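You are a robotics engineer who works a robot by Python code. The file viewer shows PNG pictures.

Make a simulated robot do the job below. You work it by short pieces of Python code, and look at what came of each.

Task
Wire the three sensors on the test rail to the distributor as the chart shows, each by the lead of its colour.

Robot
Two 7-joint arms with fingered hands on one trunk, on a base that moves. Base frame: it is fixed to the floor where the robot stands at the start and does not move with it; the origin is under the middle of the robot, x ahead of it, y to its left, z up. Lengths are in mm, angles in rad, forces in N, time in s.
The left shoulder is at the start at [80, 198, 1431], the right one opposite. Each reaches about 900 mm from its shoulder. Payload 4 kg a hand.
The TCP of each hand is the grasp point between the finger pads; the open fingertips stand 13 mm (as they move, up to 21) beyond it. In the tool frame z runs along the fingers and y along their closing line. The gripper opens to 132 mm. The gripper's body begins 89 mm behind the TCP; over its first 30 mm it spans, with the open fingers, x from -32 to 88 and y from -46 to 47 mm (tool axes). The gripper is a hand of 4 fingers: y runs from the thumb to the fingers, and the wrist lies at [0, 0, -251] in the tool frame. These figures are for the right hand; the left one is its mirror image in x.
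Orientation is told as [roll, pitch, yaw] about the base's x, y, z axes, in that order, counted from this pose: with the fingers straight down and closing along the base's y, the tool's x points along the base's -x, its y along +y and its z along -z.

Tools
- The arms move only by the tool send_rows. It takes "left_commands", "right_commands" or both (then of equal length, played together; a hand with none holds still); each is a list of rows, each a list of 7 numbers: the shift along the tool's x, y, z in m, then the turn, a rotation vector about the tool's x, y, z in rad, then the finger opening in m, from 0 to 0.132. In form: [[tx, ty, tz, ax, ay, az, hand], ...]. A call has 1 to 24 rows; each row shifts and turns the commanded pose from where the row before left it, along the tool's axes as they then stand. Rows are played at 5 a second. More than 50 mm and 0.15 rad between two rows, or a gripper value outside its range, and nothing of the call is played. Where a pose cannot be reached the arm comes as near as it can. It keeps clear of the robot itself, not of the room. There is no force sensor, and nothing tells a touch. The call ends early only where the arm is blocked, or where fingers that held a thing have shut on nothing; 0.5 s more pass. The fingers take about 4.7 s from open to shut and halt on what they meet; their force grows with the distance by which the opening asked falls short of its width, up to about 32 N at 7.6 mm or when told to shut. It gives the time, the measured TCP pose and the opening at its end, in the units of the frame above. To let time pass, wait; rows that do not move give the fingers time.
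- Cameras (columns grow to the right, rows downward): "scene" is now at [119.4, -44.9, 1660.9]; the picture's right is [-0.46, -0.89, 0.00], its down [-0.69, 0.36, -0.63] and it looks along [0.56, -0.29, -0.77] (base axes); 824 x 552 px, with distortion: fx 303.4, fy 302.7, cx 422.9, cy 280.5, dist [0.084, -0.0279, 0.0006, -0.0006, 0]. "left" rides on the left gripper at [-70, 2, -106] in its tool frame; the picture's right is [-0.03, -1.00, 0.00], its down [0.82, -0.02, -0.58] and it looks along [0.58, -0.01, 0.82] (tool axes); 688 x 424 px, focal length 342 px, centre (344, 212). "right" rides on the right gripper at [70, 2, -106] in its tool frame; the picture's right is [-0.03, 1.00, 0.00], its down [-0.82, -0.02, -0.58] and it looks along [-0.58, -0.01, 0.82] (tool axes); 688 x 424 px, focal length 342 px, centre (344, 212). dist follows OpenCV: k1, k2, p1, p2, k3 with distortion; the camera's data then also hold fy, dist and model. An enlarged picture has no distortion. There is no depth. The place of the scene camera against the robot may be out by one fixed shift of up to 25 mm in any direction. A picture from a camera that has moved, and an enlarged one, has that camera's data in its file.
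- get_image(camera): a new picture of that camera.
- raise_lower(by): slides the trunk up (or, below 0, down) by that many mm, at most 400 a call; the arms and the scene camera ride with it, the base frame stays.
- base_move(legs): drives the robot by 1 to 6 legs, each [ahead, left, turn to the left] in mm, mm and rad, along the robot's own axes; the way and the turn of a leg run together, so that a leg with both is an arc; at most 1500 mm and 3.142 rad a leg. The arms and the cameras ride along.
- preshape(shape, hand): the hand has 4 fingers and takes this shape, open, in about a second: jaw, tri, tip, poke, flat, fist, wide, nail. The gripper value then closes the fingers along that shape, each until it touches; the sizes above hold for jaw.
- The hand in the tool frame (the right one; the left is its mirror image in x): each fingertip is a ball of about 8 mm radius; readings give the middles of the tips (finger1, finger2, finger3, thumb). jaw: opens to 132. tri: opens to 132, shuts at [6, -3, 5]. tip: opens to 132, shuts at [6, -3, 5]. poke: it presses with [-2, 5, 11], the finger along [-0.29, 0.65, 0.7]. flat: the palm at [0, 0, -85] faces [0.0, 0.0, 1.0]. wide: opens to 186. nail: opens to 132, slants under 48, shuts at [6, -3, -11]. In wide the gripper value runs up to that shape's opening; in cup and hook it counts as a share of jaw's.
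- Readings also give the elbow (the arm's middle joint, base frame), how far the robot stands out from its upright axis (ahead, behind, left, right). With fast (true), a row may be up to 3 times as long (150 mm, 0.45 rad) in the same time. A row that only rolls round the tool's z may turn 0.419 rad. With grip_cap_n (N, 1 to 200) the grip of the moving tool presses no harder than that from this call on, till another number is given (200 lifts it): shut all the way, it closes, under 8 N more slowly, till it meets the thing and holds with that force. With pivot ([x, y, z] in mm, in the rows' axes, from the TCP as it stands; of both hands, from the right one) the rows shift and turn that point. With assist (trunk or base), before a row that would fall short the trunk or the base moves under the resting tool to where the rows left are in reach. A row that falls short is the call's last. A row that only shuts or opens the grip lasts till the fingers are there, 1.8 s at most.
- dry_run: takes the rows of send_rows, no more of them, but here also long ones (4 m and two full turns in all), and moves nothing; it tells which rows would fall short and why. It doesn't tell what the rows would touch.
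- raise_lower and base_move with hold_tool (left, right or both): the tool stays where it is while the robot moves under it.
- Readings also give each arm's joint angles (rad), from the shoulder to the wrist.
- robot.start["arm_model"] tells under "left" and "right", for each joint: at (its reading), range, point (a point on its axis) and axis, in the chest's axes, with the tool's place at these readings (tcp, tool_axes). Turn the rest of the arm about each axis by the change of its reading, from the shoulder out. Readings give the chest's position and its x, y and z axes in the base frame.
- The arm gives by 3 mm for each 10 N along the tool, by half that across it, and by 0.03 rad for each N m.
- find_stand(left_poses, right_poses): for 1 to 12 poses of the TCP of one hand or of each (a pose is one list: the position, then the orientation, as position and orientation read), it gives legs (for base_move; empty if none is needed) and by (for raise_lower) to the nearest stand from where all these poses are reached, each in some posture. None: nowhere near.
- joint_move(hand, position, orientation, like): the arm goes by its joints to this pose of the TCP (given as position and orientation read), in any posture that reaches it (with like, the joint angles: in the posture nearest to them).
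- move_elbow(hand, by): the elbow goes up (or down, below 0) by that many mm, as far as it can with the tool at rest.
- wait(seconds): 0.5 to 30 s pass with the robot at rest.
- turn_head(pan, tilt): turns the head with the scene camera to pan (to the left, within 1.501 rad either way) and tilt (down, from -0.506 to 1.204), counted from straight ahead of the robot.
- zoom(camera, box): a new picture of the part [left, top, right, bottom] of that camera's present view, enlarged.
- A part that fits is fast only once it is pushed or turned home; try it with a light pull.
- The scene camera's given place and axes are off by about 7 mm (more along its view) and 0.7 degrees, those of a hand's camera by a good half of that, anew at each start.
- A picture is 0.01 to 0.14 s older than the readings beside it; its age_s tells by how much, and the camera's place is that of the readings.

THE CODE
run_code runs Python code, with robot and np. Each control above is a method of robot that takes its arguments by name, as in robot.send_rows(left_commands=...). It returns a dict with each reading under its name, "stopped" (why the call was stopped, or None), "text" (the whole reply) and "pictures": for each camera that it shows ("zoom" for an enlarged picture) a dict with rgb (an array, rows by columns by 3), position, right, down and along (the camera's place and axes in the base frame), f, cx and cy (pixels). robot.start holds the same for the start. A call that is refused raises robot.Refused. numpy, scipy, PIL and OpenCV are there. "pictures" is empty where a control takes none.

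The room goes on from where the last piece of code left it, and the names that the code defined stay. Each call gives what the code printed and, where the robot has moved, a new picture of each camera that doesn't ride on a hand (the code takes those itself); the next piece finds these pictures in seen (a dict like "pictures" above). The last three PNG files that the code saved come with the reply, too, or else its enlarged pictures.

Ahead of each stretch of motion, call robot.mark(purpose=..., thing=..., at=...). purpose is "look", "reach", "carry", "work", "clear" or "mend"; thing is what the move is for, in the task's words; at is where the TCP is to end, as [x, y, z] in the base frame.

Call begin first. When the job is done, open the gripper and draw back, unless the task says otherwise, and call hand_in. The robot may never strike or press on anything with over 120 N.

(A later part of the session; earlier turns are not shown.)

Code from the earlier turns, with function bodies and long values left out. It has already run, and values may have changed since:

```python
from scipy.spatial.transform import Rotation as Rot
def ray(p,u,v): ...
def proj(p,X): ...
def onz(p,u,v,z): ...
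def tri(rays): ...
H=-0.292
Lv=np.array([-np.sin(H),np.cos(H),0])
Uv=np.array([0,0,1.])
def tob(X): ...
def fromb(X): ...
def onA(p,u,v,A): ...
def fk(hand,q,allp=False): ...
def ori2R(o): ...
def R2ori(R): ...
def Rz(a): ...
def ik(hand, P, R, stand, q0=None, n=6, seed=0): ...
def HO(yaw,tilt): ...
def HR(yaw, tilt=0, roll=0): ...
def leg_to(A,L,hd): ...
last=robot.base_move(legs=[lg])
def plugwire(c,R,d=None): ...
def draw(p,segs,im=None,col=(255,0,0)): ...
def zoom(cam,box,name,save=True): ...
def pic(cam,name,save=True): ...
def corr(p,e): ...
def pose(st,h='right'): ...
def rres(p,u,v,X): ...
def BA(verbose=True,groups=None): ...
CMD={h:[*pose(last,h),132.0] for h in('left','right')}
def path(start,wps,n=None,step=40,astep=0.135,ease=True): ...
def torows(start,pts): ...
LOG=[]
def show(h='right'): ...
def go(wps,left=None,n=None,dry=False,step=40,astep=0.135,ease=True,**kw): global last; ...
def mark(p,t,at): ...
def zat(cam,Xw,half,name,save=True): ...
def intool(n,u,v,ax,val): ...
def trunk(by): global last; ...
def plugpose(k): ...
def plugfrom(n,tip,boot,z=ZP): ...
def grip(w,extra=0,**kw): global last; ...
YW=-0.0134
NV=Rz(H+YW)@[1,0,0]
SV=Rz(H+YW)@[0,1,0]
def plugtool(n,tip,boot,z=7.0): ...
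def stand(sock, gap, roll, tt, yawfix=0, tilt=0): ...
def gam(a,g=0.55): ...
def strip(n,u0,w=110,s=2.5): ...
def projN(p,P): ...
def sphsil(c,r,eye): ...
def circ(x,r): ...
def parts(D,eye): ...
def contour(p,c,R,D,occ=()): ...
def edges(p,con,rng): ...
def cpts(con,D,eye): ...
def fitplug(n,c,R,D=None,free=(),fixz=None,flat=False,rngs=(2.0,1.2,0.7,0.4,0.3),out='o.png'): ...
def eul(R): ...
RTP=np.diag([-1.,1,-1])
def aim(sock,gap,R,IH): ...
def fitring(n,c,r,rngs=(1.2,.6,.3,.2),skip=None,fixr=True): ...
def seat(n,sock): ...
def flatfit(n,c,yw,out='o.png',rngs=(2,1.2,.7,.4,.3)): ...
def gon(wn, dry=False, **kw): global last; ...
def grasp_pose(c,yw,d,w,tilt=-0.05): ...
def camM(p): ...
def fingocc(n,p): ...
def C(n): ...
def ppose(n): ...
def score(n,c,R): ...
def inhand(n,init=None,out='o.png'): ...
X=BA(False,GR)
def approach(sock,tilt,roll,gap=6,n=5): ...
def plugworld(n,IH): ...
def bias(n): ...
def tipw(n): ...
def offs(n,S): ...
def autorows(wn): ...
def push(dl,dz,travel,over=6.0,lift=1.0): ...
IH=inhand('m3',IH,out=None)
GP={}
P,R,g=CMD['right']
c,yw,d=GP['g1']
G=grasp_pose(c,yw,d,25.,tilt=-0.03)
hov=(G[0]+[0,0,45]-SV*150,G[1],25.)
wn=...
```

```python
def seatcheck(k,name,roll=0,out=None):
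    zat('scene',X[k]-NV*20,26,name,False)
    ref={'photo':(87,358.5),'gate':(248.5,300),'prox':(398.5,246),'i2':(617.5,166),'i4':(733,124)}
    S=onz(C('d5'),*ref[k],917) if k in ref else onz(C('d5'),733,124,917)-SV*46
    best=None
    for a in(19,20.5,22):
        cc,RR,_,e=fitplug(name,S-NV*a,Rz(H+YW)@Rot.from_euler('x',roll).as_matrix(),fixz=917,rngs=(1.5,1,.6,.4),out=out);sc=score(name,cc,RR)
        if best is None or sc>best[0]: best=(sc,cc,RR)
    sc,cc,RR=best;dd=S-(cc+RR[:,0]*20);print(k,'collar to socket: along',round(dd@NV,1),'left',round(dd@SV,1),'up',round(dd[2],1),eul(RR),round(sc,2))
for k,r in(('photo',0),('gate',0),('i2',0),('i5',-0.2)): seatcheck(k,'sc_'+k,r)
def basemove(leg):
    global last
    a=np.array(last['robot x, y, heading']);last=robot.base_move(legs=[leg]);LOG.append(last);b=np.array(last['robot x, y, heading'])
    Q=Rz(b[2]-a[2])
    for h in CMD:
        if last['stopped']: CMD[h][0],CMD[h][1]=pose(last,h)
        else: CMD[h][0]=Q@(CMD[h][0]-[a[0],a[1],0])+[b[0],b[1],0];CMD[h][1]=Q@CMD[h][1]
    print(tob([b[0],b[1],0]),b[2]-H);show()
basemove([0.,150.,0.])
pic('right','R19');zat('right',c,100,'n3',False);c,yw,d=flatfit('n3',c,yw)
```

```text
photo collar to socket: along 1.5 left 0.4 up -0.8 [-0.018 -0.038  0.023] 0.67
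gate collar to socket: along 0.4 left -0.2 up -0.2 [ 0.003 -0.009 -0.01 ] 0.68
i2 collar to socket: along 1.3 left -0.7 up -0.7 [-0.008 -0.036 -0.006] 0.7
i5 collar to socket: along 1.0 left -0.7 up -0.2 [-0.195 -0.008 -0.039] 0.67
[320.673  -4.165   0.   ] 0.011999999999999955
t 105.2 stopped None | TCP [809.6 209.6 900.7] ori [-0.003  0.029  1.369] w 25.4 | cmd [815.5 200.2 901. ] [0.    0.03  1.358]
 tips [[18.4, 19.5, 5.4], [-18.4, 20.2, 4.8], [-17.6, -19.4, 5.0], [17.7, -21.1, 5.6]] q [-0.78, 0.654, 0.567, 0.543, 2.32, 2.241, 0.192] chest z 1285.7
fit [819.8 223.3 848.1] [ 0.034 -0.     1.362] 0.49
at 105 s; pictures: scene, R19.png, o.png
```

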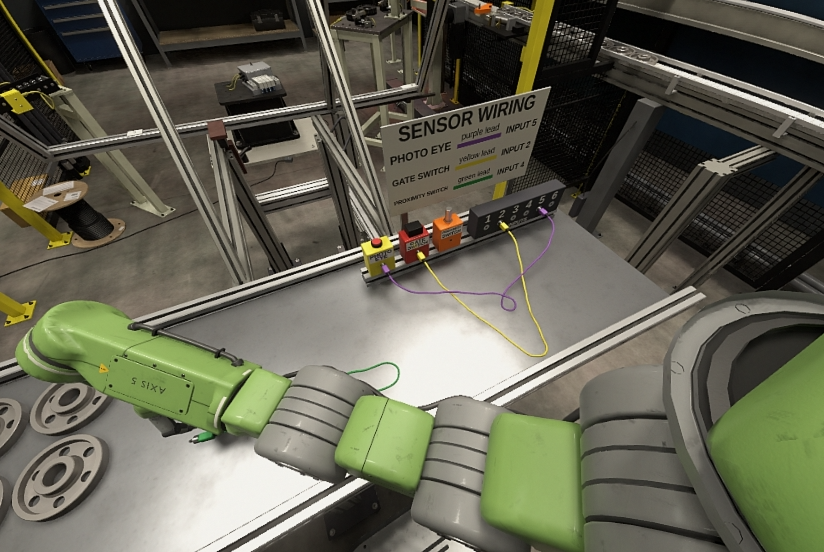

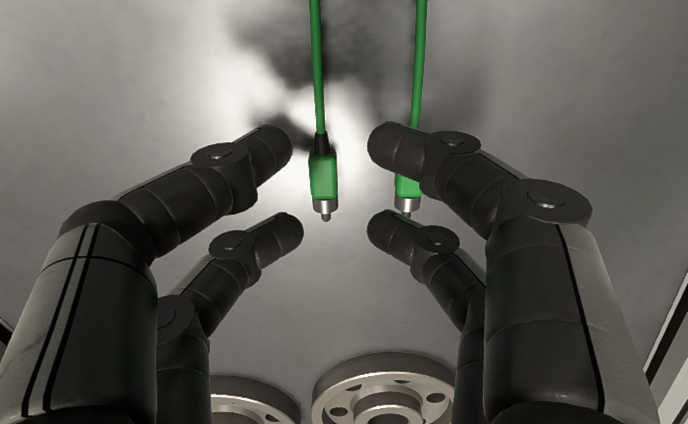

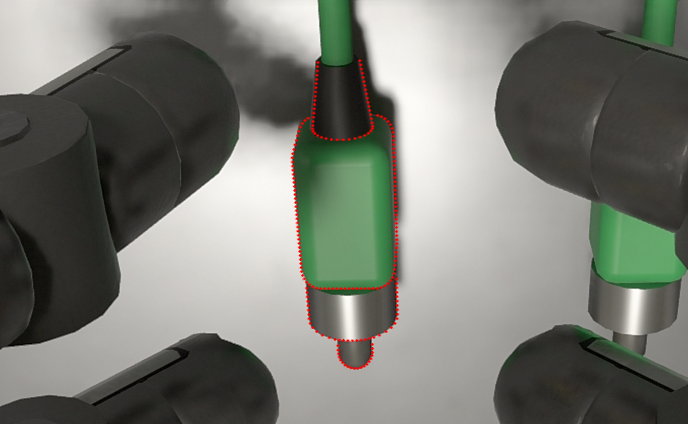

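```python
def resync(n,z=None):
    P,R=ppose(n);o=R2ori(CMD['right'][1]);o[2]=R2ori(pose(last)[1])[2]
    CMD['right'][0]=np.array([P[0],P[1],CMD['right'][0][2]]);CMD['right'][1]=ori2R(o)
resync('n3')
G=grasp_pose(c-0.7*d,yw,d,25.,tilt=-0.03)
mark('reach','green lead',G[0])
gon([((G[0]+[0,0,18],G[1],25.),4),(G,6)])
zoom('right',[225,168,445,304],'n4')
I=inhand('n4',(np.array([-17.5,-.3,7.5]),RTP),out=None)
ft=np.array(last['right_fingertips'])
if abs(I[0][1])<2.5 and abs(I[0][0]+18)<3 and last['right_position'][2]<858.5 and np.abs(ft[:,1]).min()>18:
    grip(0.)
    zoom('right',[225,168,445,304],'n5',False);IH=inhand('n5')
```

```text
10 rows, max step 0.0093 0.002
t 107.4 stopped None | TCP [815.2 205.2 857.5] ori [-0.003  0.031  1.358] w 25.4 | cmd [815.7 205.7 856. ] [-0.     0.03   1.362]
 tips [[18.4, 19.5, 5.4], [-18.4, 20.1, 5.5], [-17.6, -19.4, 5.0], [17.7, -21.1, 5.6]] q [-0.77, 0.689, 0.426, 0.555, 2.414, 2.087, 0.284] chest z 1285.9
n4 TCP [815.5 206.2 857.8] tool c [-19.2  -0.3   8.4] tip [-45.9  -0.2   7.7] rel [ 0.002 -0.025  0.004] | world tip [825.3 250.8 848.8] rpy [-0.001  0.004  1.364] scores [0.73, 0.72, 0.52, 0.72]
t 109.4 stopped None | TCP [815.3 205.2 857.5] ori [-0.003  0.03   1.36 ] w 0.1 | cmd [815.7 205.7 856. ] [-0.     0.03   1.362]
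 tips [[17.7, 7.4, 5.2], [-18.1, 12.0, 3.8], [-18.0, -9.9, 3.4], [18.3, -0.8, 5.3]] q [-0.77, 0.689, 0.428, 0.555, 2.412, 2.089, 0.283] chest z 1285.8
n5 TCP [815.6 206.1 857.7] tool c [-18.4   0.9   6.6] tip [-44.9  -0.    3. ] rel [ 0.004 -0.136 -0.033] | world tip [825.  249.9 853.4] rpy [-0.001 -0.106  1.328] scores [0.76, 0.76, 0.48]
at 109 s; pictures: scene, n4.png, o.png
```

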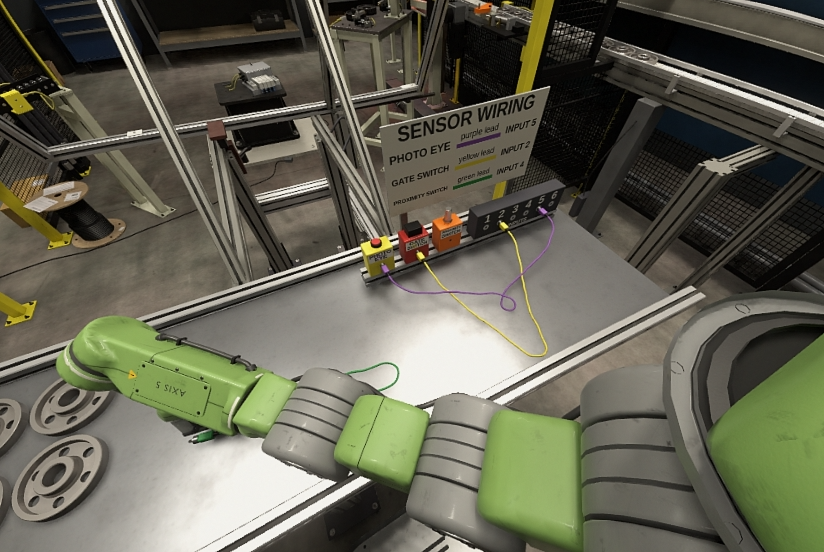

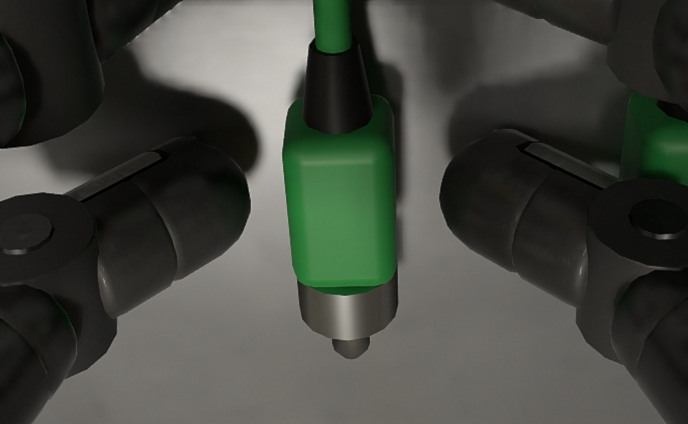

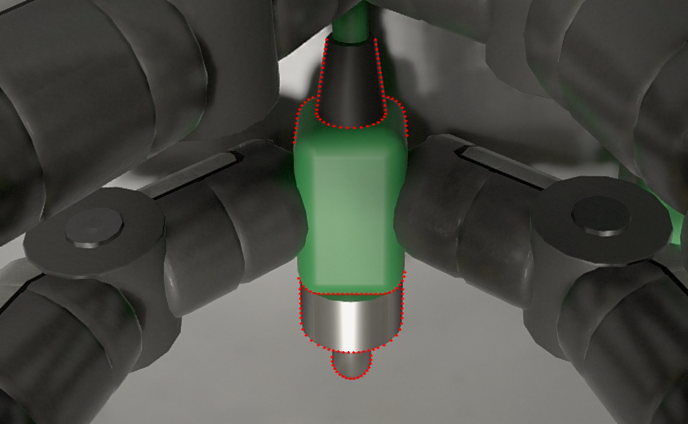

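```python
P,R,g=CMD['right'];SK=fromb([963.2,-657,916.2])
W=approach(SK,-0.09,-0.15,gap=12)[0][0];print(tob(W[0]))
mark('carry','green lead to input 4',W[0])
wn=autorows([((P+[0,0,32],R,0.),3),((fromb([870,60,990]),HR(0.45,0.1),0.),8)])
gon(wn)
basemove([0.,-148.,0.])
pic('right','R20');resync('R20')
```

```text
plug rpy [-0.149 -0.051 -0.013]
[ 903.992 -656.272  923.137]
14 rows, max step 0.024 0.145
t 112.6 stopped None | TCP [868.1  58.5 990.1] ori [-0.003 -0.105  0.446] w 0.1 | cmd [870.  60. 990.] [ 0.   -0.1   0.45]
 tips [[17.7, 7.4, 5.2], [-18.1, 12.0, 3.8], [-18.0, -9.9, 3.4], [18.3, -0.8, 5.3]] q [-0.494, 0.318, 0.976, 0.833, 1.97, 2.712, 0.469] chest z 1282.8
[ 324.142 -148.057    0.   ] 0.014999999999999958
t 114.5 stopped None | TCP [870.4 -90.4 991.1] ori [-0.003 -0.107  0.451] w 0.1 | cmd [873.1 -81.1 990. ] [-0.    -0.1    0.455]
 tips [[17.7, 7.4, 5.2], [-18.1, 12.0, 3.8], [-18.0, -9.9, 3.4], [18.3, -0.8, 5.3]] q [-0.494, 0.318, 0.977, 0.829, 1.97, 2.712, 0.466] chest z 1282.7
at 115 s; pictures: scene, R20.png
```

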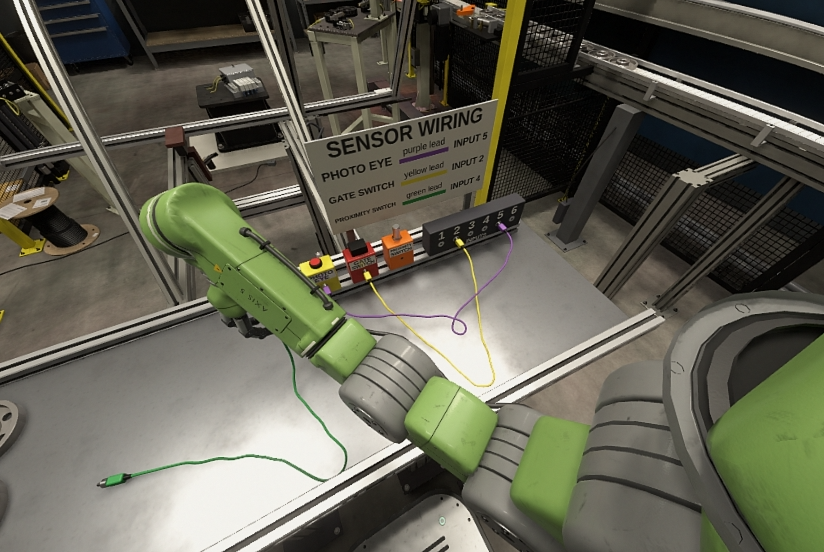

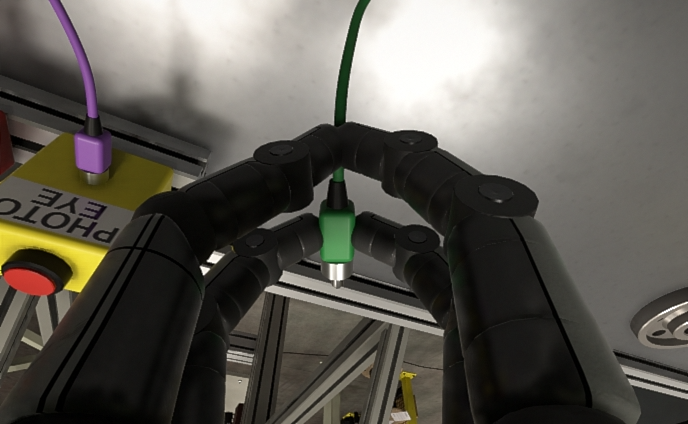

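```python
zoom('right',[225,168,445,304],'q1',False);IH=inhand('q1',IH,out=None)
W=approach(SK,-0.09,-0.15,gap=9)[0][0];print(tob(W[0]))
wn=autorows([((fromb([882,-370,988]),HR(0.15,0.1),0.),8),((fromb([888,-635,970]),HR(0.03,-0.03,-0.12),0.),8),((W[0]-NV*10+[0,0,6],W[1],0.),5),(W,3)])
gon(wn,dry=True)
mark('carry','green lead to input 4',W[0]);gon(wn)
zoom('right',[225,168,445,304],'q2',False);IH=inhand('q2',IH)
zoom('right',[278,250,393,321],'q3');print(proj(C('q3'),SK))
pic('right','R21');
```

```text
q1 TCP [870.4 -89.1 990.9] tool c [-19.1   0.7   7.6] tip [-45.6  -0.2   4.2] rel [-0.    -0.129 -0.037] | world tip [911.7 -69.4 991.7] rpy [-0.001 -0.236  0.414] scores [0.75, 0.75, 0.45, 0.75]
plug rpy [-0.154 -0.044 -0.013]
[ 906.411 -656.152  924.305]
24 rows, max step 0.0466 0.048
every row is in reach
right fingertips at the last pose, as now bent (base frame): [[663.0, -878.0, 921.0], [699.0, -883.0, 919.0], [693.0, -904.0, 922.0], [661.0, -885.0, 923.0]]
24 rows, max step 0.0466 0.048
t 121.2 stopped None | TCP [ 907.1 -656.7  925.4] ori [-0.154  0.084  0.002] w 0.1 | cmd [ 906.4 -656.2  924.3] [-0.151  0.089  0.004]
 tips [[17.9, 6.9, 6.6], [-18.1, 12.0, 3.8], [-17.9, -11.3, 3.7], [18.3, -0.8, 5.3]] q [0.499, 0.717, 0.534, 0.548, 2.152, 2.255, 0.229] chest z 1285.9
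q2 TCP [ 907.2 -656.9  925.2] tool c [-18.8   0.7   7.2] tip [-45.3  -0.1   3.9] rel [-0.01  -0.126 -0.032] | world tip [ 952.  -657.5  917.5] rpy [-0.166 -0.044 -0.01 ] scores [0.77, 0.77, 0.68, 0.76]
[367.535 291.139]
at 121 s; pictures: scene, o.png, q3.png, R21.png
```

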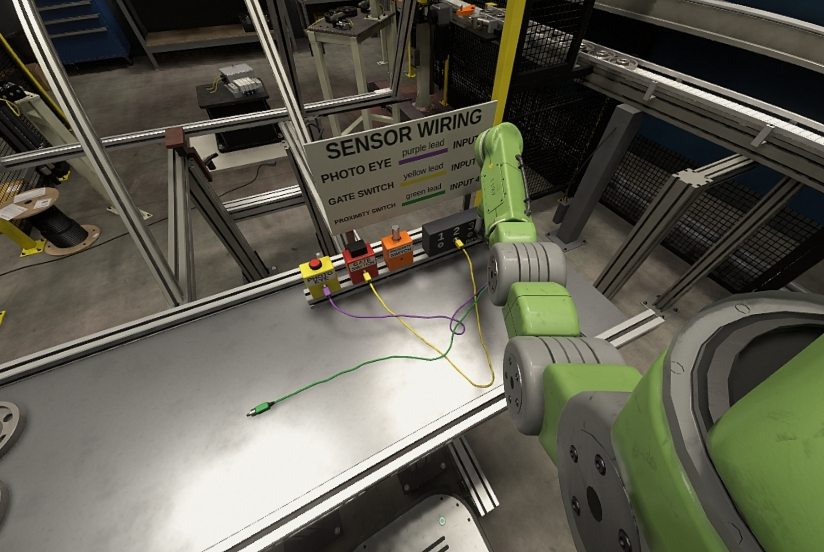

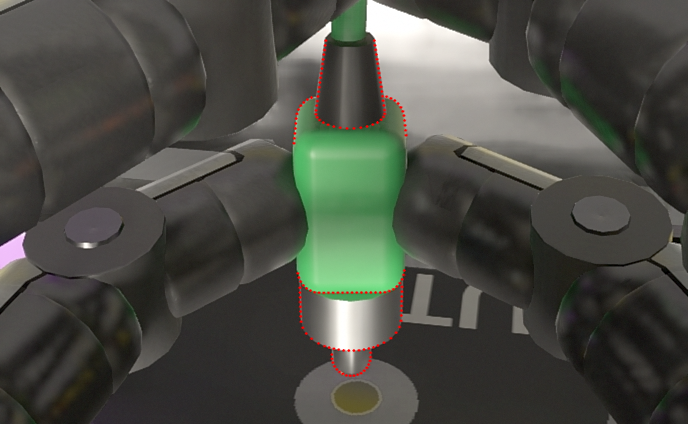

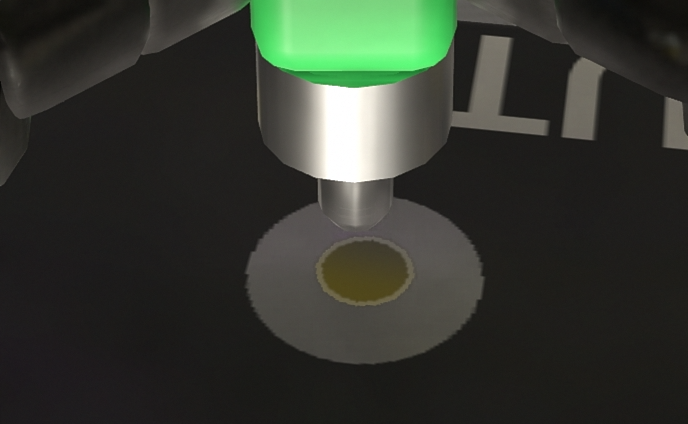

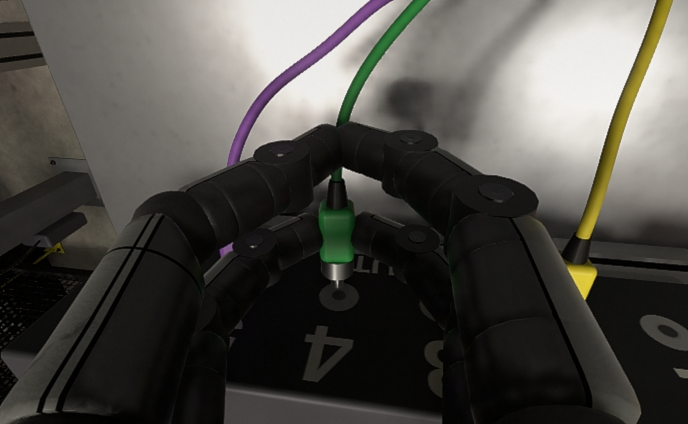

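```python
s0=onz(C('q3'),365,277,917.3)
offs('q3',fitring('q3',s0,9.08,rngs=(.5,.3,.2),skip=lambda a,b:310<a<400 and b<235))
offs('q3',fitring('q3',onz(C('q3'),365,271,917.3),3.29,rngs=(.2,.15,.15)));
```

```text
socket [ 961.7 -657.2  916. ] tip [ 952.  -657.5  917.5] gap 7.0 left 0.45 up -1.52
socket [ 962.  -657.3  915.2] tip [ 952.  -657.5  917.5] gap 7.3 left 0.34 up -2.31
at 121 s; pictures: none, as the robot has not moved
```

```python
mark('work','green plug into input 4',CMD['right'][0]+NV*16)
push(0.4,-1.5,15.9,over=6.0,lift=1.0)
zoom('right',[225,168,445,304],'q4',False);IH=inhand('q4',IH,out=None)
zoom('right',[278,235,393,306],'q5');
```

```text
9 rows, max step 0.0033 0.0
t 123.4 stopped None | TCP [ 925.6 -657.   922.1] ori [-0.149  0.091  0.002] w 0.1 | cmd [ 928.3 -656.   923.8] [-0.151  0.089  0.004]
 tips [[17.9, 6.9, 6.6], [-18.1, 12.0, 3.8], [-17.9, -9.6, 4.0], [18.3, -0.8, 5.3]] q [0.483, 0.867, 0.379, 0.487, 2.208, 2.166, 0.311] chest z 1285.0
q4 TCP [ 925.3 -657.1  923.1] tool c [-18.    0.9   7. ] tip [-44.4   0.3   3.5] rel [ 0.008 -0.131 -0.021] | world tip [ 969.3 -657.3  915.5] rpy [-0.145 -0.041  0.   ] scores [0.76, 0.75, 0.46, 0.75]
at 123 s; pictures: scene, q5.png
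```

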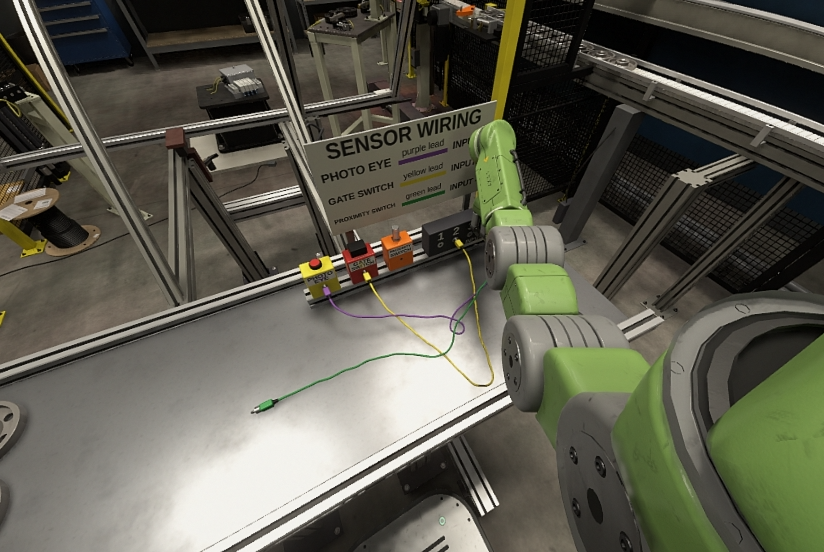

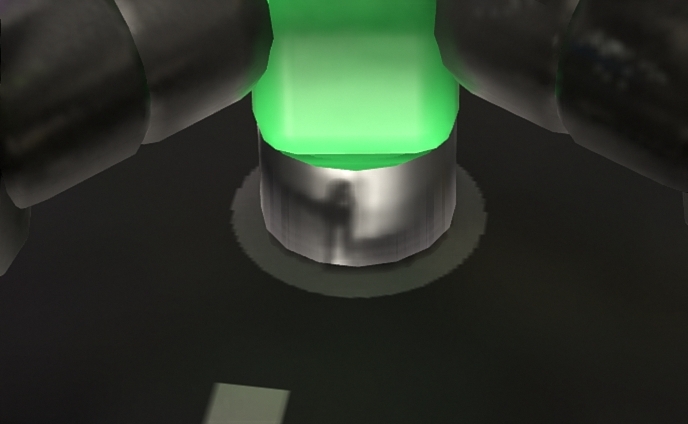

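```python
P,R,g=CMD['right'];gon([((P-NV*6.8-Uv*0.3,R,g),2)])
zoom('right',[278,235,393,306],'q6')
zoom('scene',[232,383,298,429],'q7');
```

```text
2 rows, max step 0.0034 0.0
t 124.0 stopped None | TCP [ 925.  -657.5  923.6] ori [-0.154  0.085  0.004] w 0.1 | cmd [ 921.5 -656.   923.5] [-0.151  0.089  0.004]
 tips [[18.1, 6.9, 4.5], [-18.1, 12.0, 3.8], [-18.8, -10.8, 4.2], [18.3, -0.8, 5.3]] q [0.487, 0.82, 0.429, 0.51, 2.192, 2.194, 0.286] chest z 1286.0
at 124 s; pictures: scene, q6.png, q7.png
```

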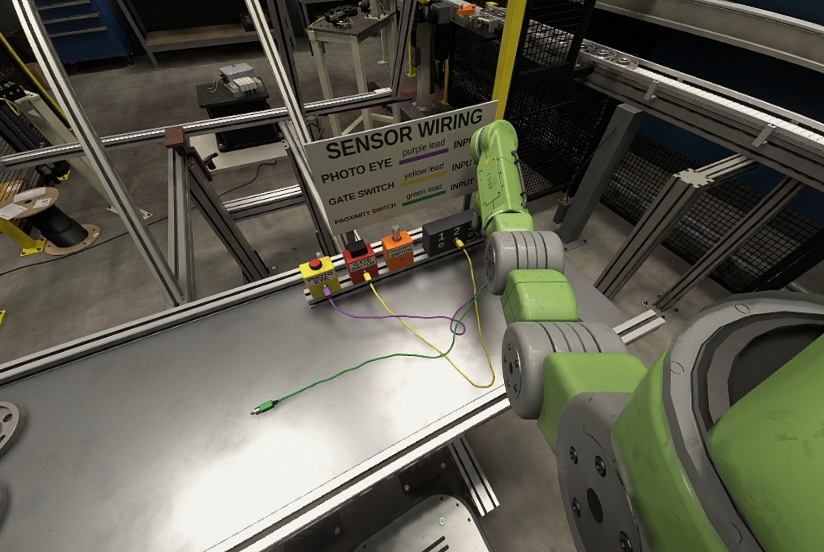

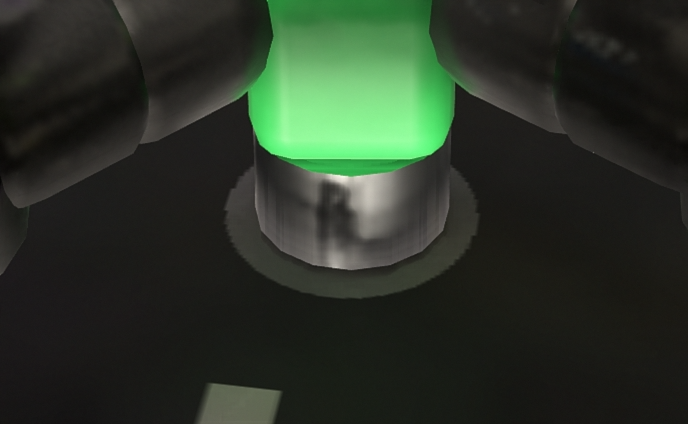

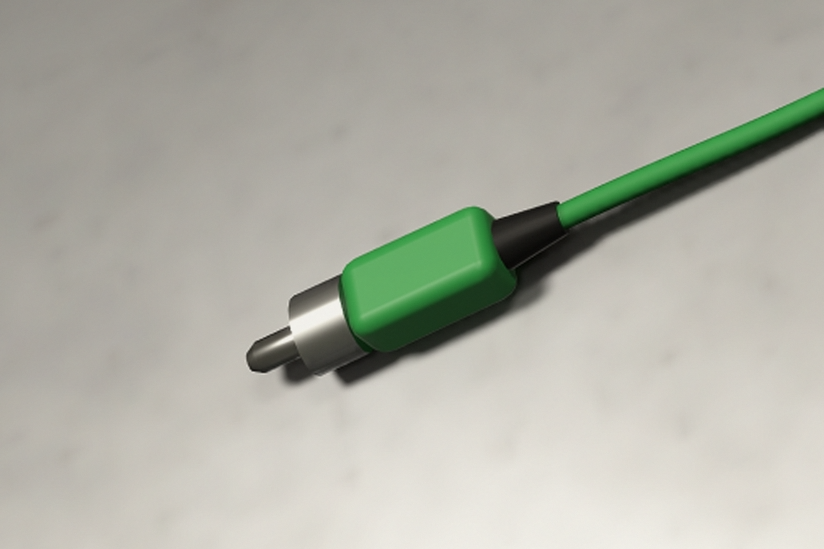

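```python
c,yw,d=plugfrom('q7',(263,356),(563,217));c,yw,d=flatfit('q7',c,yw,out=None,rngs=(1,.6,.4))
P,R,g=CMD['right']
mark('clear','green plug in input 4',P+[0,0,30])
grip(24.)
G=grasp_pose(c,yw,d,30.,tilt=-0.03);hov=(G[0]+[0,0,32],G[1],30.)
wn=autorows([((P-R[:,2]*30-NV*6,R,24.),3),((fromb([870,-450,975]),HR(0.6,0.08),30.),7),((G[0]+[0,0,75]-Lv*60,HR(yw-0.12,0),30.),10),(hov,4)])
gon(wn,dry=True)
mark('reach','green lead, other plug',hov[0]);gon(wn)
zat('right',c,100,'q8',False);c,yw,d=flatfit('q8',c,yw)
zoom('scene',[415,195,535,275],'q9');
```

```text
len 49.3 centre [784.4 -18.8 848.1] yaw 1.575
fit [784.4 -19.3 848.1] [ 0.017 -0.     1.576] 0.34
t 125.9 stopped None | TCP [ 921.  -654.4  924.6] ori [-0.152  0.082  0.002] w 24.1 | cmd [ 921.5 -656.   923.5] [-0.151  0.089  0.004]
 tips [[17.9, 20.3, 4.6], [-18.8, 19.4, 5.4], [-17.7, -20.0, 4.8], [18.2, -19.7, 5.4]] q [0.487, 0.801, 0.449, 0.518, 2.183, 2.208, 0.276] chest z 1285.7
24 rows, max step 0.0423 0.122
every row is in reach
right fingertips at the last pose, as now bent (base frame): [[717.0, -272.0, 884.0], [727.0, -238.0, 883.0], [766.0, -249.0, 883.0], [755.0, -284.0, 885.0]]
24 rows, max step 0.0423 0.122
t 131.8 stopped None | TCP [785.1 -36.7 889. ] ori [-0.003  0.027  1.573] w 29.3 | cmd [784.1 -36.6 888. ] [0.    0.03  1.576]
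 tips [[18.0, 22.8, 4.2], [-18.4, 23.6, 4.8], [-17.3, -22.4, 4.6], [17.9, -23.2, 5.6]] q [-0.681, 0.129, 1.0, 0.75, 2.19, 2.424, -0.243] chest z 1288.6
fit [783.2 -20.8 848.1] [-0.026  0.002  1.585] 0.37
at 132 s; pictures: scene, o.png, q9.png
```

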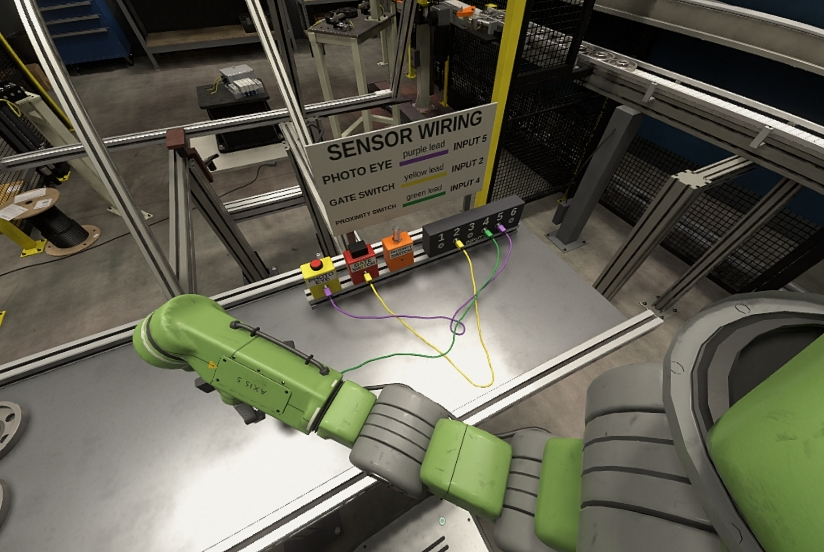

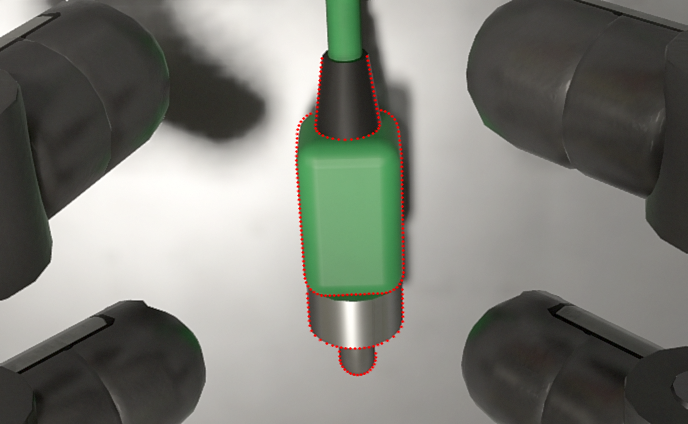

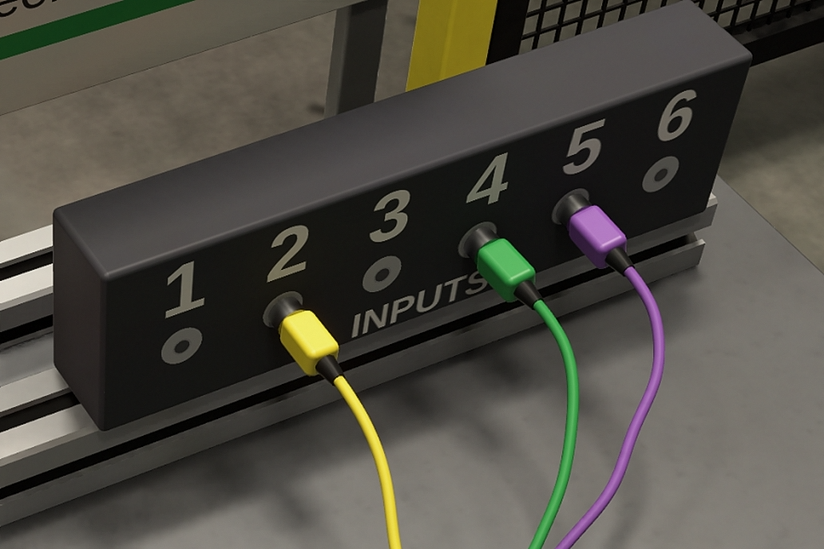

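```python
G=grasp_pose(c-0.7*d,yw,d,30.,tilt=-0.03);b=bias('q8');print(tob(b));G=(G[0]-b,G[1],G[2])
mark('reach','green lead, other plug',G[0])
gon([((G[0]+[0,0,18],G[1],30.),2),(G,6)])
zoom('right',[225,168,445,304],'s1')
I=inhand('s1',(np.array([-18.5,-.3,8]),RTP),out=None)
ft=np.array(last['right_fingertips'])
if abs(I[0][1])<2.5 and abs(I[0][0]+18)<3 and last['right_position'][2]<858.8 and np.abs(ft[:,1]).min()>19:
    grip(0.)
    zoom('right',[225,168,445,304],'s2',False);IH=inhand('s2')
```

```text
[1.076 0.195 0.   ]
8 rows, max step 0.0083 0.006
t 133.4 stopped None | TCP [785.1 -39.6 857.9] ori [-0.008  0.034  1.584] w 29.3 | cmd [782.  -39.1 856. ] [0.    0.03  1.585]
 tips [[18.0, 22.8, 4.2], [-18.4, 23.6, 4.8], [-17.3, -22.4, 4.6], [17.9, -23.2, 5.6]] q [-0.682, 0.126, 0.913, 0.801, 2.236, 2.347, -0.197] chest z 1283.3
s1 TCP [784.9 -39.2 857.6] tool c [-17.9   0.5   8.5] tip [-44.6   0.4   7.8] rel [ 0.001 -0.028 -0.006] | world tip [784.1   5.1 848.3] rpy [-0.01   0.005  1.578] scores [0.8, 0.79, 0.8, 0.79]
t 135.6 stopped None | TCP [784.2 -39.3 857.5] ori [-0.008  0.034  1.583] w 0.1 | cmd [782.  -39.1 856. ] [0.    0.03  1.585]
 tips [[18.0, 8.9, 4.9], [-17.3, 13.3, 4.3], [-18.3, -10.0, 3.9], [18.1, 0.0, 4.5]] q [-0.682, 0.129, 0.909, 0.799, 2.238, 2.344, -0.195] chest z 1283.3
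s2 TCP [784.5 -38.7 856.7] tool c [-18.1   1.    7.2] tip [-44.7   0.5   4.4] rel [-0.084 -0.104 -0.019] | world tip [783.3   5.8 850.7] rpy [-0.094 -0.07   1.568] scores [0.39, 0.33, 0.36]
at 136 s; pictures: scene, s1.png, o.png
```

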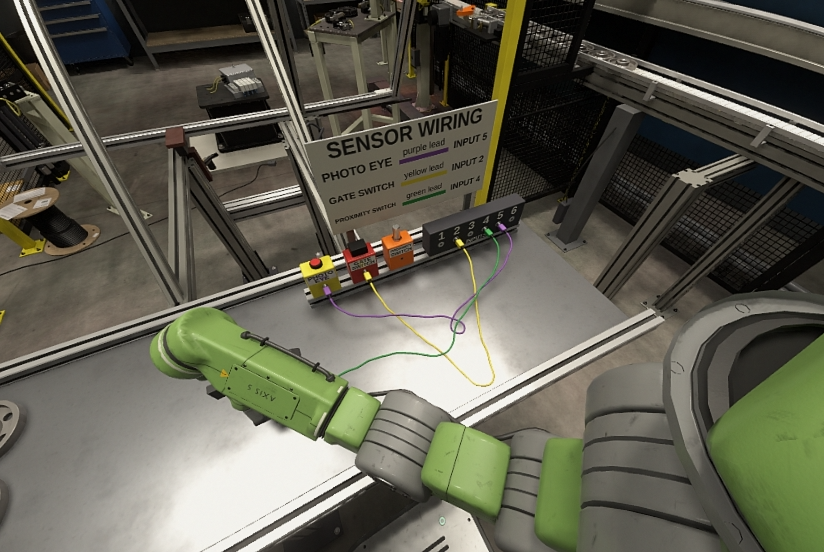

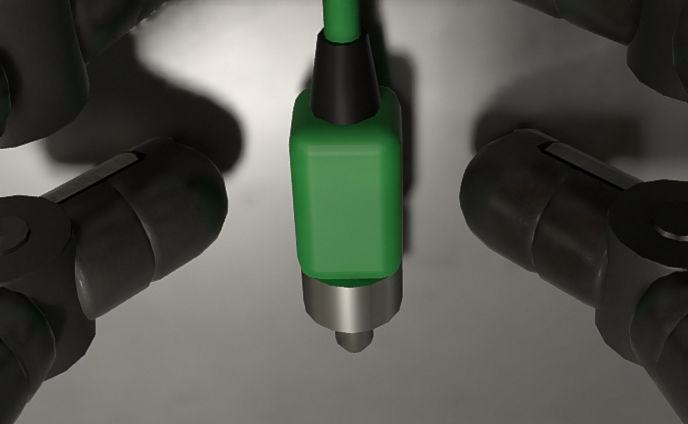

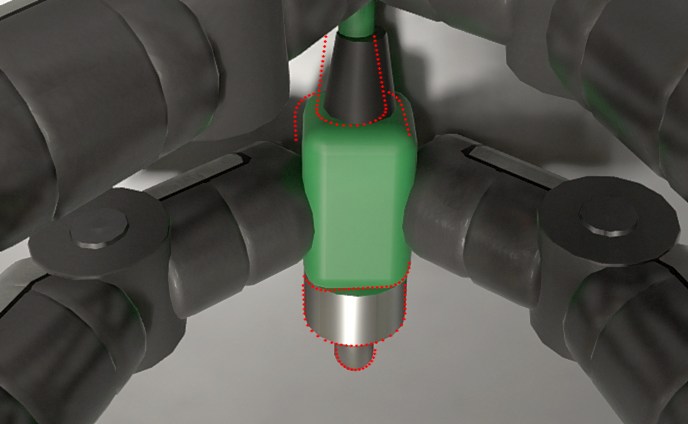

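```python
IH=inhand('s2',(np.array([-18,1.8,7.]),RTP@Rot.from_euler('xyz',[0,-0.12,-0.06]).as_matrix()),out=None)
P,R,g=CMD['right'];SK=fromb([965.6,-404,916.2])
W=approach(SK,-0.09,0,gap=9)[0][0];print(tob(W[0]))
wn=autorows([((P+[0,0,32],HR(yw-0.08,-0.03),0.),2),((fromb([860,-170,985]),HR(0.7,0.1),0.),8),((fromb([888,-385,970]),HR(0.12,0.0),0.),7),((W[0]-NV*10+[0,0,6],W[1],0.),4),(W,3)])
gon(wn,dry=True)
mark('carry','green lead to proximity switch',W[0]);gon(wn)
zoom('right',[225,168,445,304],'s3',False);IH=inhand('s3',IH)
zoom('right',[278,250,393,321],'s4');print(proj(C('s4'),SK))
pic('right','R22');
```

```text
s2 TCP [784.5 -38.7 856.7] tool c [-17.3   1.7   6.4] tip [-43.8   0.3   3.7] rel [-0.009 -0.102 -0.052] | world tip [783.6   5.  851.5] rpy [-0.02  -0.069  1.535] scores [0.39, 0.33, 0.36, 0.78]
plug rpy [-0.014 -0.012 -0.013]
[ 910.562 -405.806  923.776]
24 rows, max step 0.0385 0.119
every row is in reach
right fingertips at the last pose, as now bent (base frame): [[740.0, -637.0, 922.0], [776.0, -642.0, 920.0], [770.0, -665.0, 920.0], [737.0, -646.0, 922.0]]
24 rows, max step 0.0385 0.119
t 141.2 stopped None | TCP [ 910.6 -406.   922.6] ori [-0.001  0.083  0.035] w 0.1 | cmd [ 910.6 -405.8  923.8] [0.    0.09  0.038]
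 tips [[18.0, 8.9, 4.9], [-17.3, 13.3, 4.3], [-18.3, -10.0, 3.9], [18.8, 0.2, 3.8]] q [0.129, 0.36, 0.838, 0.744, 1.958, 2.723, 0.248] chest z 1284.3
s3 TCP [ 910.9 -405.9  924.1] tool c [-18.    1.6   7.2] tip [-44.5   0.4   3.6] rel [-0.023 -0.137 -0.049] | world tip [ 954.8 -403.9  916.9] rpy [-0.026 -0.055 -0.013] scores [0.34, 0.37, 0.22, 0.71]
[360.65  287.723]
at 142 s; pictures: scene, o.png, s4.png, R22.png
```

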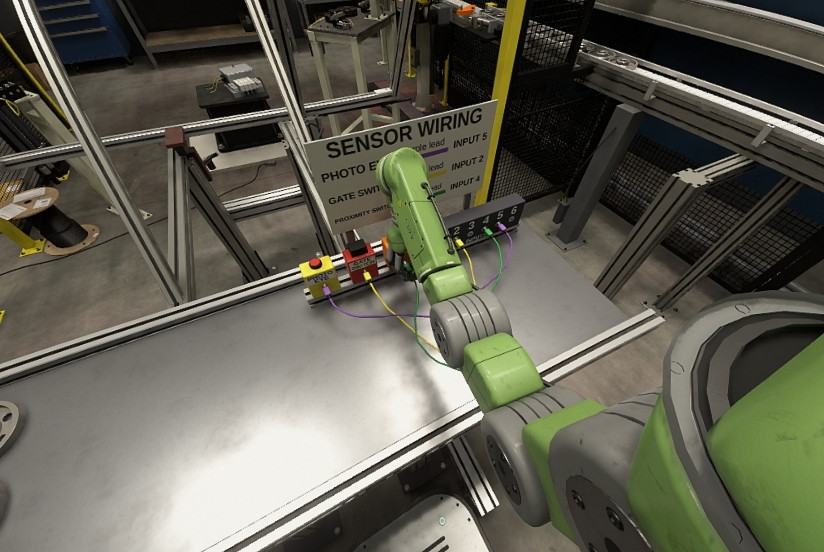

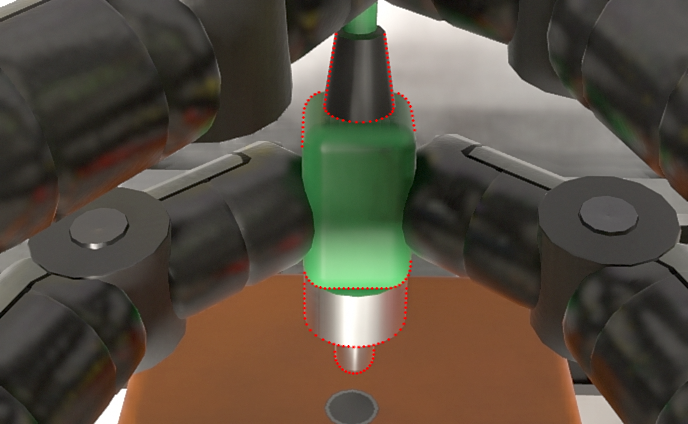

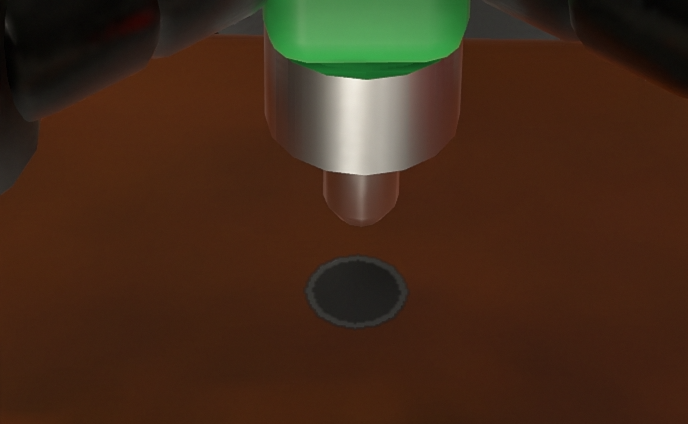

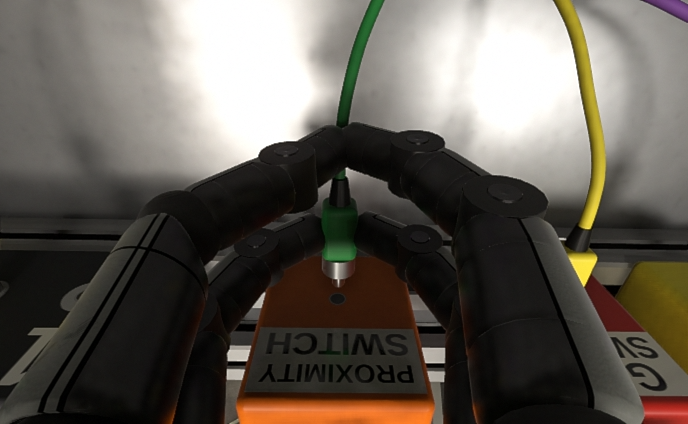

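```python
d1=offs('s4',fitring('s4',onz(C('s4'),356.5,291.5,916.2),3.28,rngs=(.2,.15,.15)))
d2=offs('s4',onz(C('s4'),356.5,291.5,916.2))
if abs(d1[2]-d2[2])<1.3:
    dd=(d1+d2)/2;tr=dd@NV+6.7
    mark('work','green plug into proximity switch',CMD['right'][0]+NV*tr)
    push(dd@SV,dd[2],tr,over=6.5,lift=1.0)
    zoom('right',[225,168,445,304],'s5',False);IH=inhand('s5',IH,out=None)
    zoom('right',[278,235,393,306],'s6')
```

```text
socket [ 966.1 -404.3  916. ] tip [ 954.8 -404.   916.9] gap 8.6 left -0.15 up -0.91
socket [ 966.  -404.3  916.2] tip [ 954.8 -404.   916.9] gap 8.5 left -0.15 up -0.75
10 rows, max step 0.0035 0.0
t 144.9 stopped None | TCP [ 930.8 -406.1  925.5] ori [-0.001  0.091  0.034] w 0.1 | cmd [ 935.  -406.3  923.9] [0.    0.09  0.038]
 tips [[18.0, 8.9, 4.9], [-17.3, 13.3, 4.3], [-18.3, -10.0, 3.9], [18.8, 0.2, 3.8]] q [0.124, 0.494, 0.719, 0.67, 2.059, 2.604, 0.356] chest z 1286.9
s5 TCP [ 930.7 -406.4  924.7] tool c [-16.6   1.7   6.8] tip [-43.2   0.4   4.3] rel [-0.017 -0.094 -0.05 ] | world tip [ 973.3 -404.6  916.5] rpy [-0.02  -0.002 -0.016] scores [0.35, 0.32, 0.36, 0.75]
at 145 s; pictures: scene, s6.png
```

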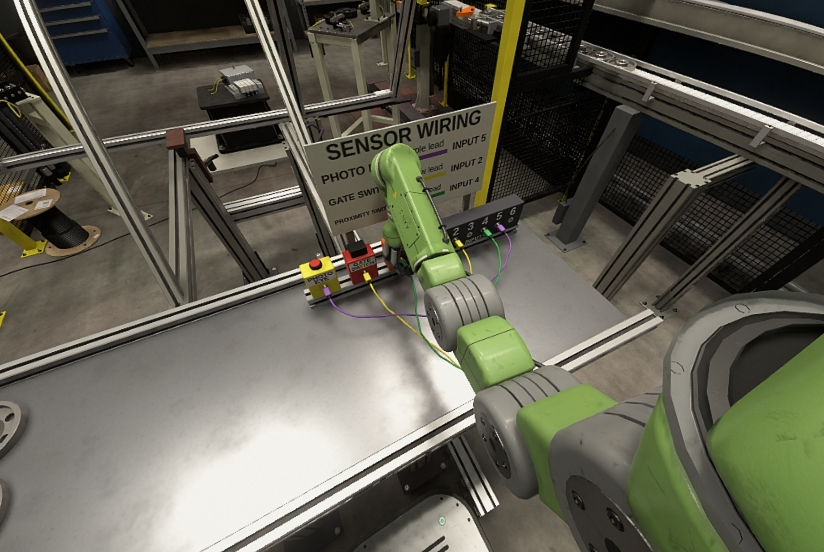

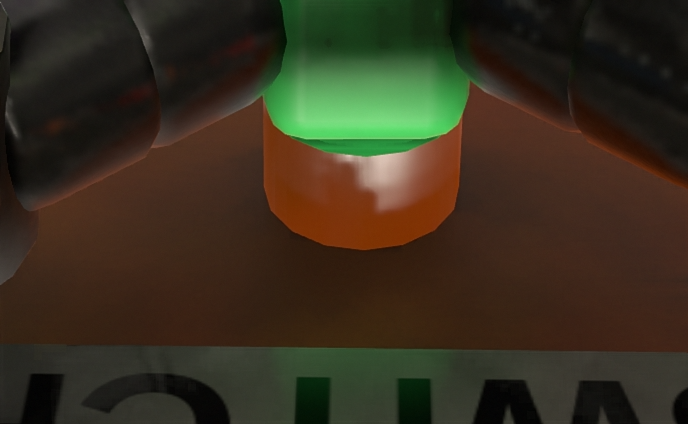

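```python
P,R,g=CMD['right'];gon([((P-NV*8.0-Uv*0.3,R,g),2)])
zoom('right',[278,235,393,306],'s7');
```

```text
2 rows, max step 0.004 0.0
t 145.5 stopped None | TCP [ 930.  -406.9  924.4] ori [-0.002  0.086  0.037] w 0.1 | cmd [ 927.  -406.2  923.6] [0.    0.09  0.038]
 tips [[18.0, 8.9, 4.9], [-17.3, 13.3, 4.3], [-18.3, -10.0, 3.9], [18.8, 0.2, 3.8]] q [0.124, 0.456, 0.761, 0.684, 2.042, 2.623, 0.339] chest z 1286.7
at 146 s; pictures: scene, s7.png
```

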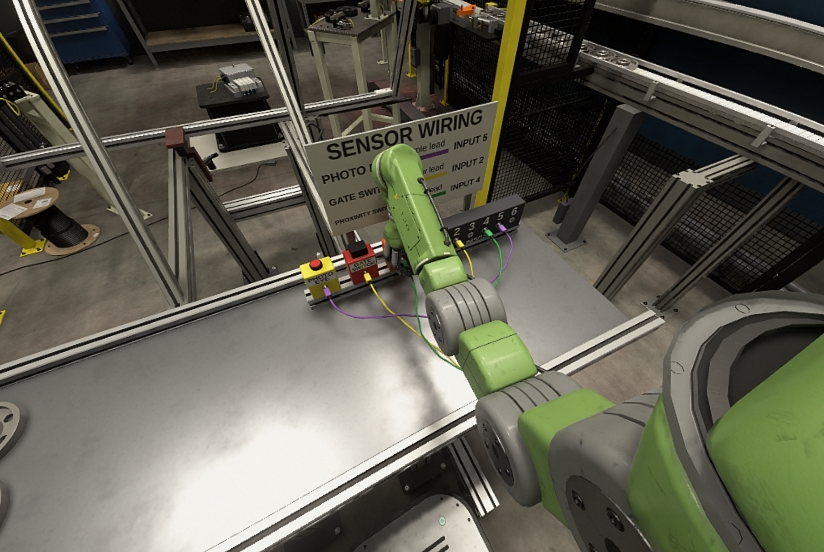

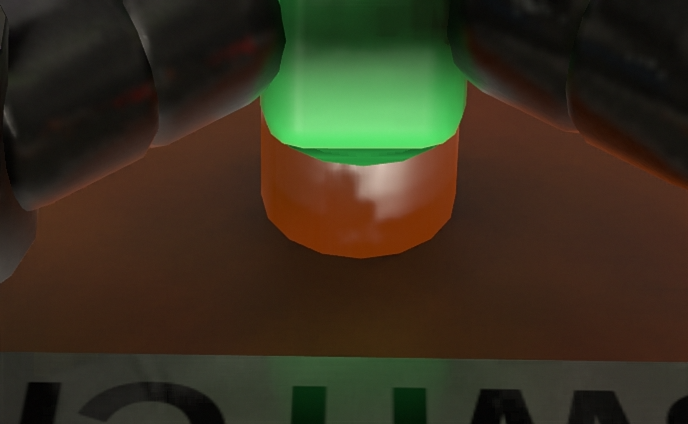

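```python
P,R,g=CMD['right']
END=(fromb([680,-720,1010]),HR(0,0.15,-0.15),132.)
mark('clear','green plug in proximity switch',END[0])
grip(28.)
wn=autorows([((P-R[:,2]*32-NV*8,R,28.),3),((fromb([880,-406,1040]),HR(0,0.12),80.),5)])
gon(wn)
pic('right','R23')
zat('right',X['photo']-NV*15,58,'t1');zat('right',X['gate']-NV*15,58,'t2');
```

```text
t 146.7 stopped None | TCP [ 929.  -404.9  926.1] ori [-0.002  0.082  0.035] w 29.4 | cmd [ 927.  -406.2  923.6] [0.    0.09  0.038]
 tips [[17.7, 22.0, 5.0], [-17.6, 22.8, 5.1], [-18.6, -23.0, 5.4], [19.4, -22.6, 4.7]] q [0.126, 0.45, 0.766, 0.688, 2.044, 2.625, 0.337] chest z 1287.2
8 rows, max step 0.0249 0.067
t 148.7 stopped None | TCP [ 876.3 -406.2 1041.5] ori [-0.001 -0.129 -0.001] w 78.2 | cmd [ 880. -406. 1040.] [ 0.   -0.12 -0.  ]
 tips [[18.1, 47.1, 4.6], [-17.5, 46.8, 5.1], [-18.3, -48.2, 5.1], [17.8, -46.7, 5.1]] q [0.152, 0.019, 1.482, 0.691, 1.854, 2.871, 0.141] chest z 1286.8
at 149 s; pictures: scene, R23.png, t1.png, t2.png
```

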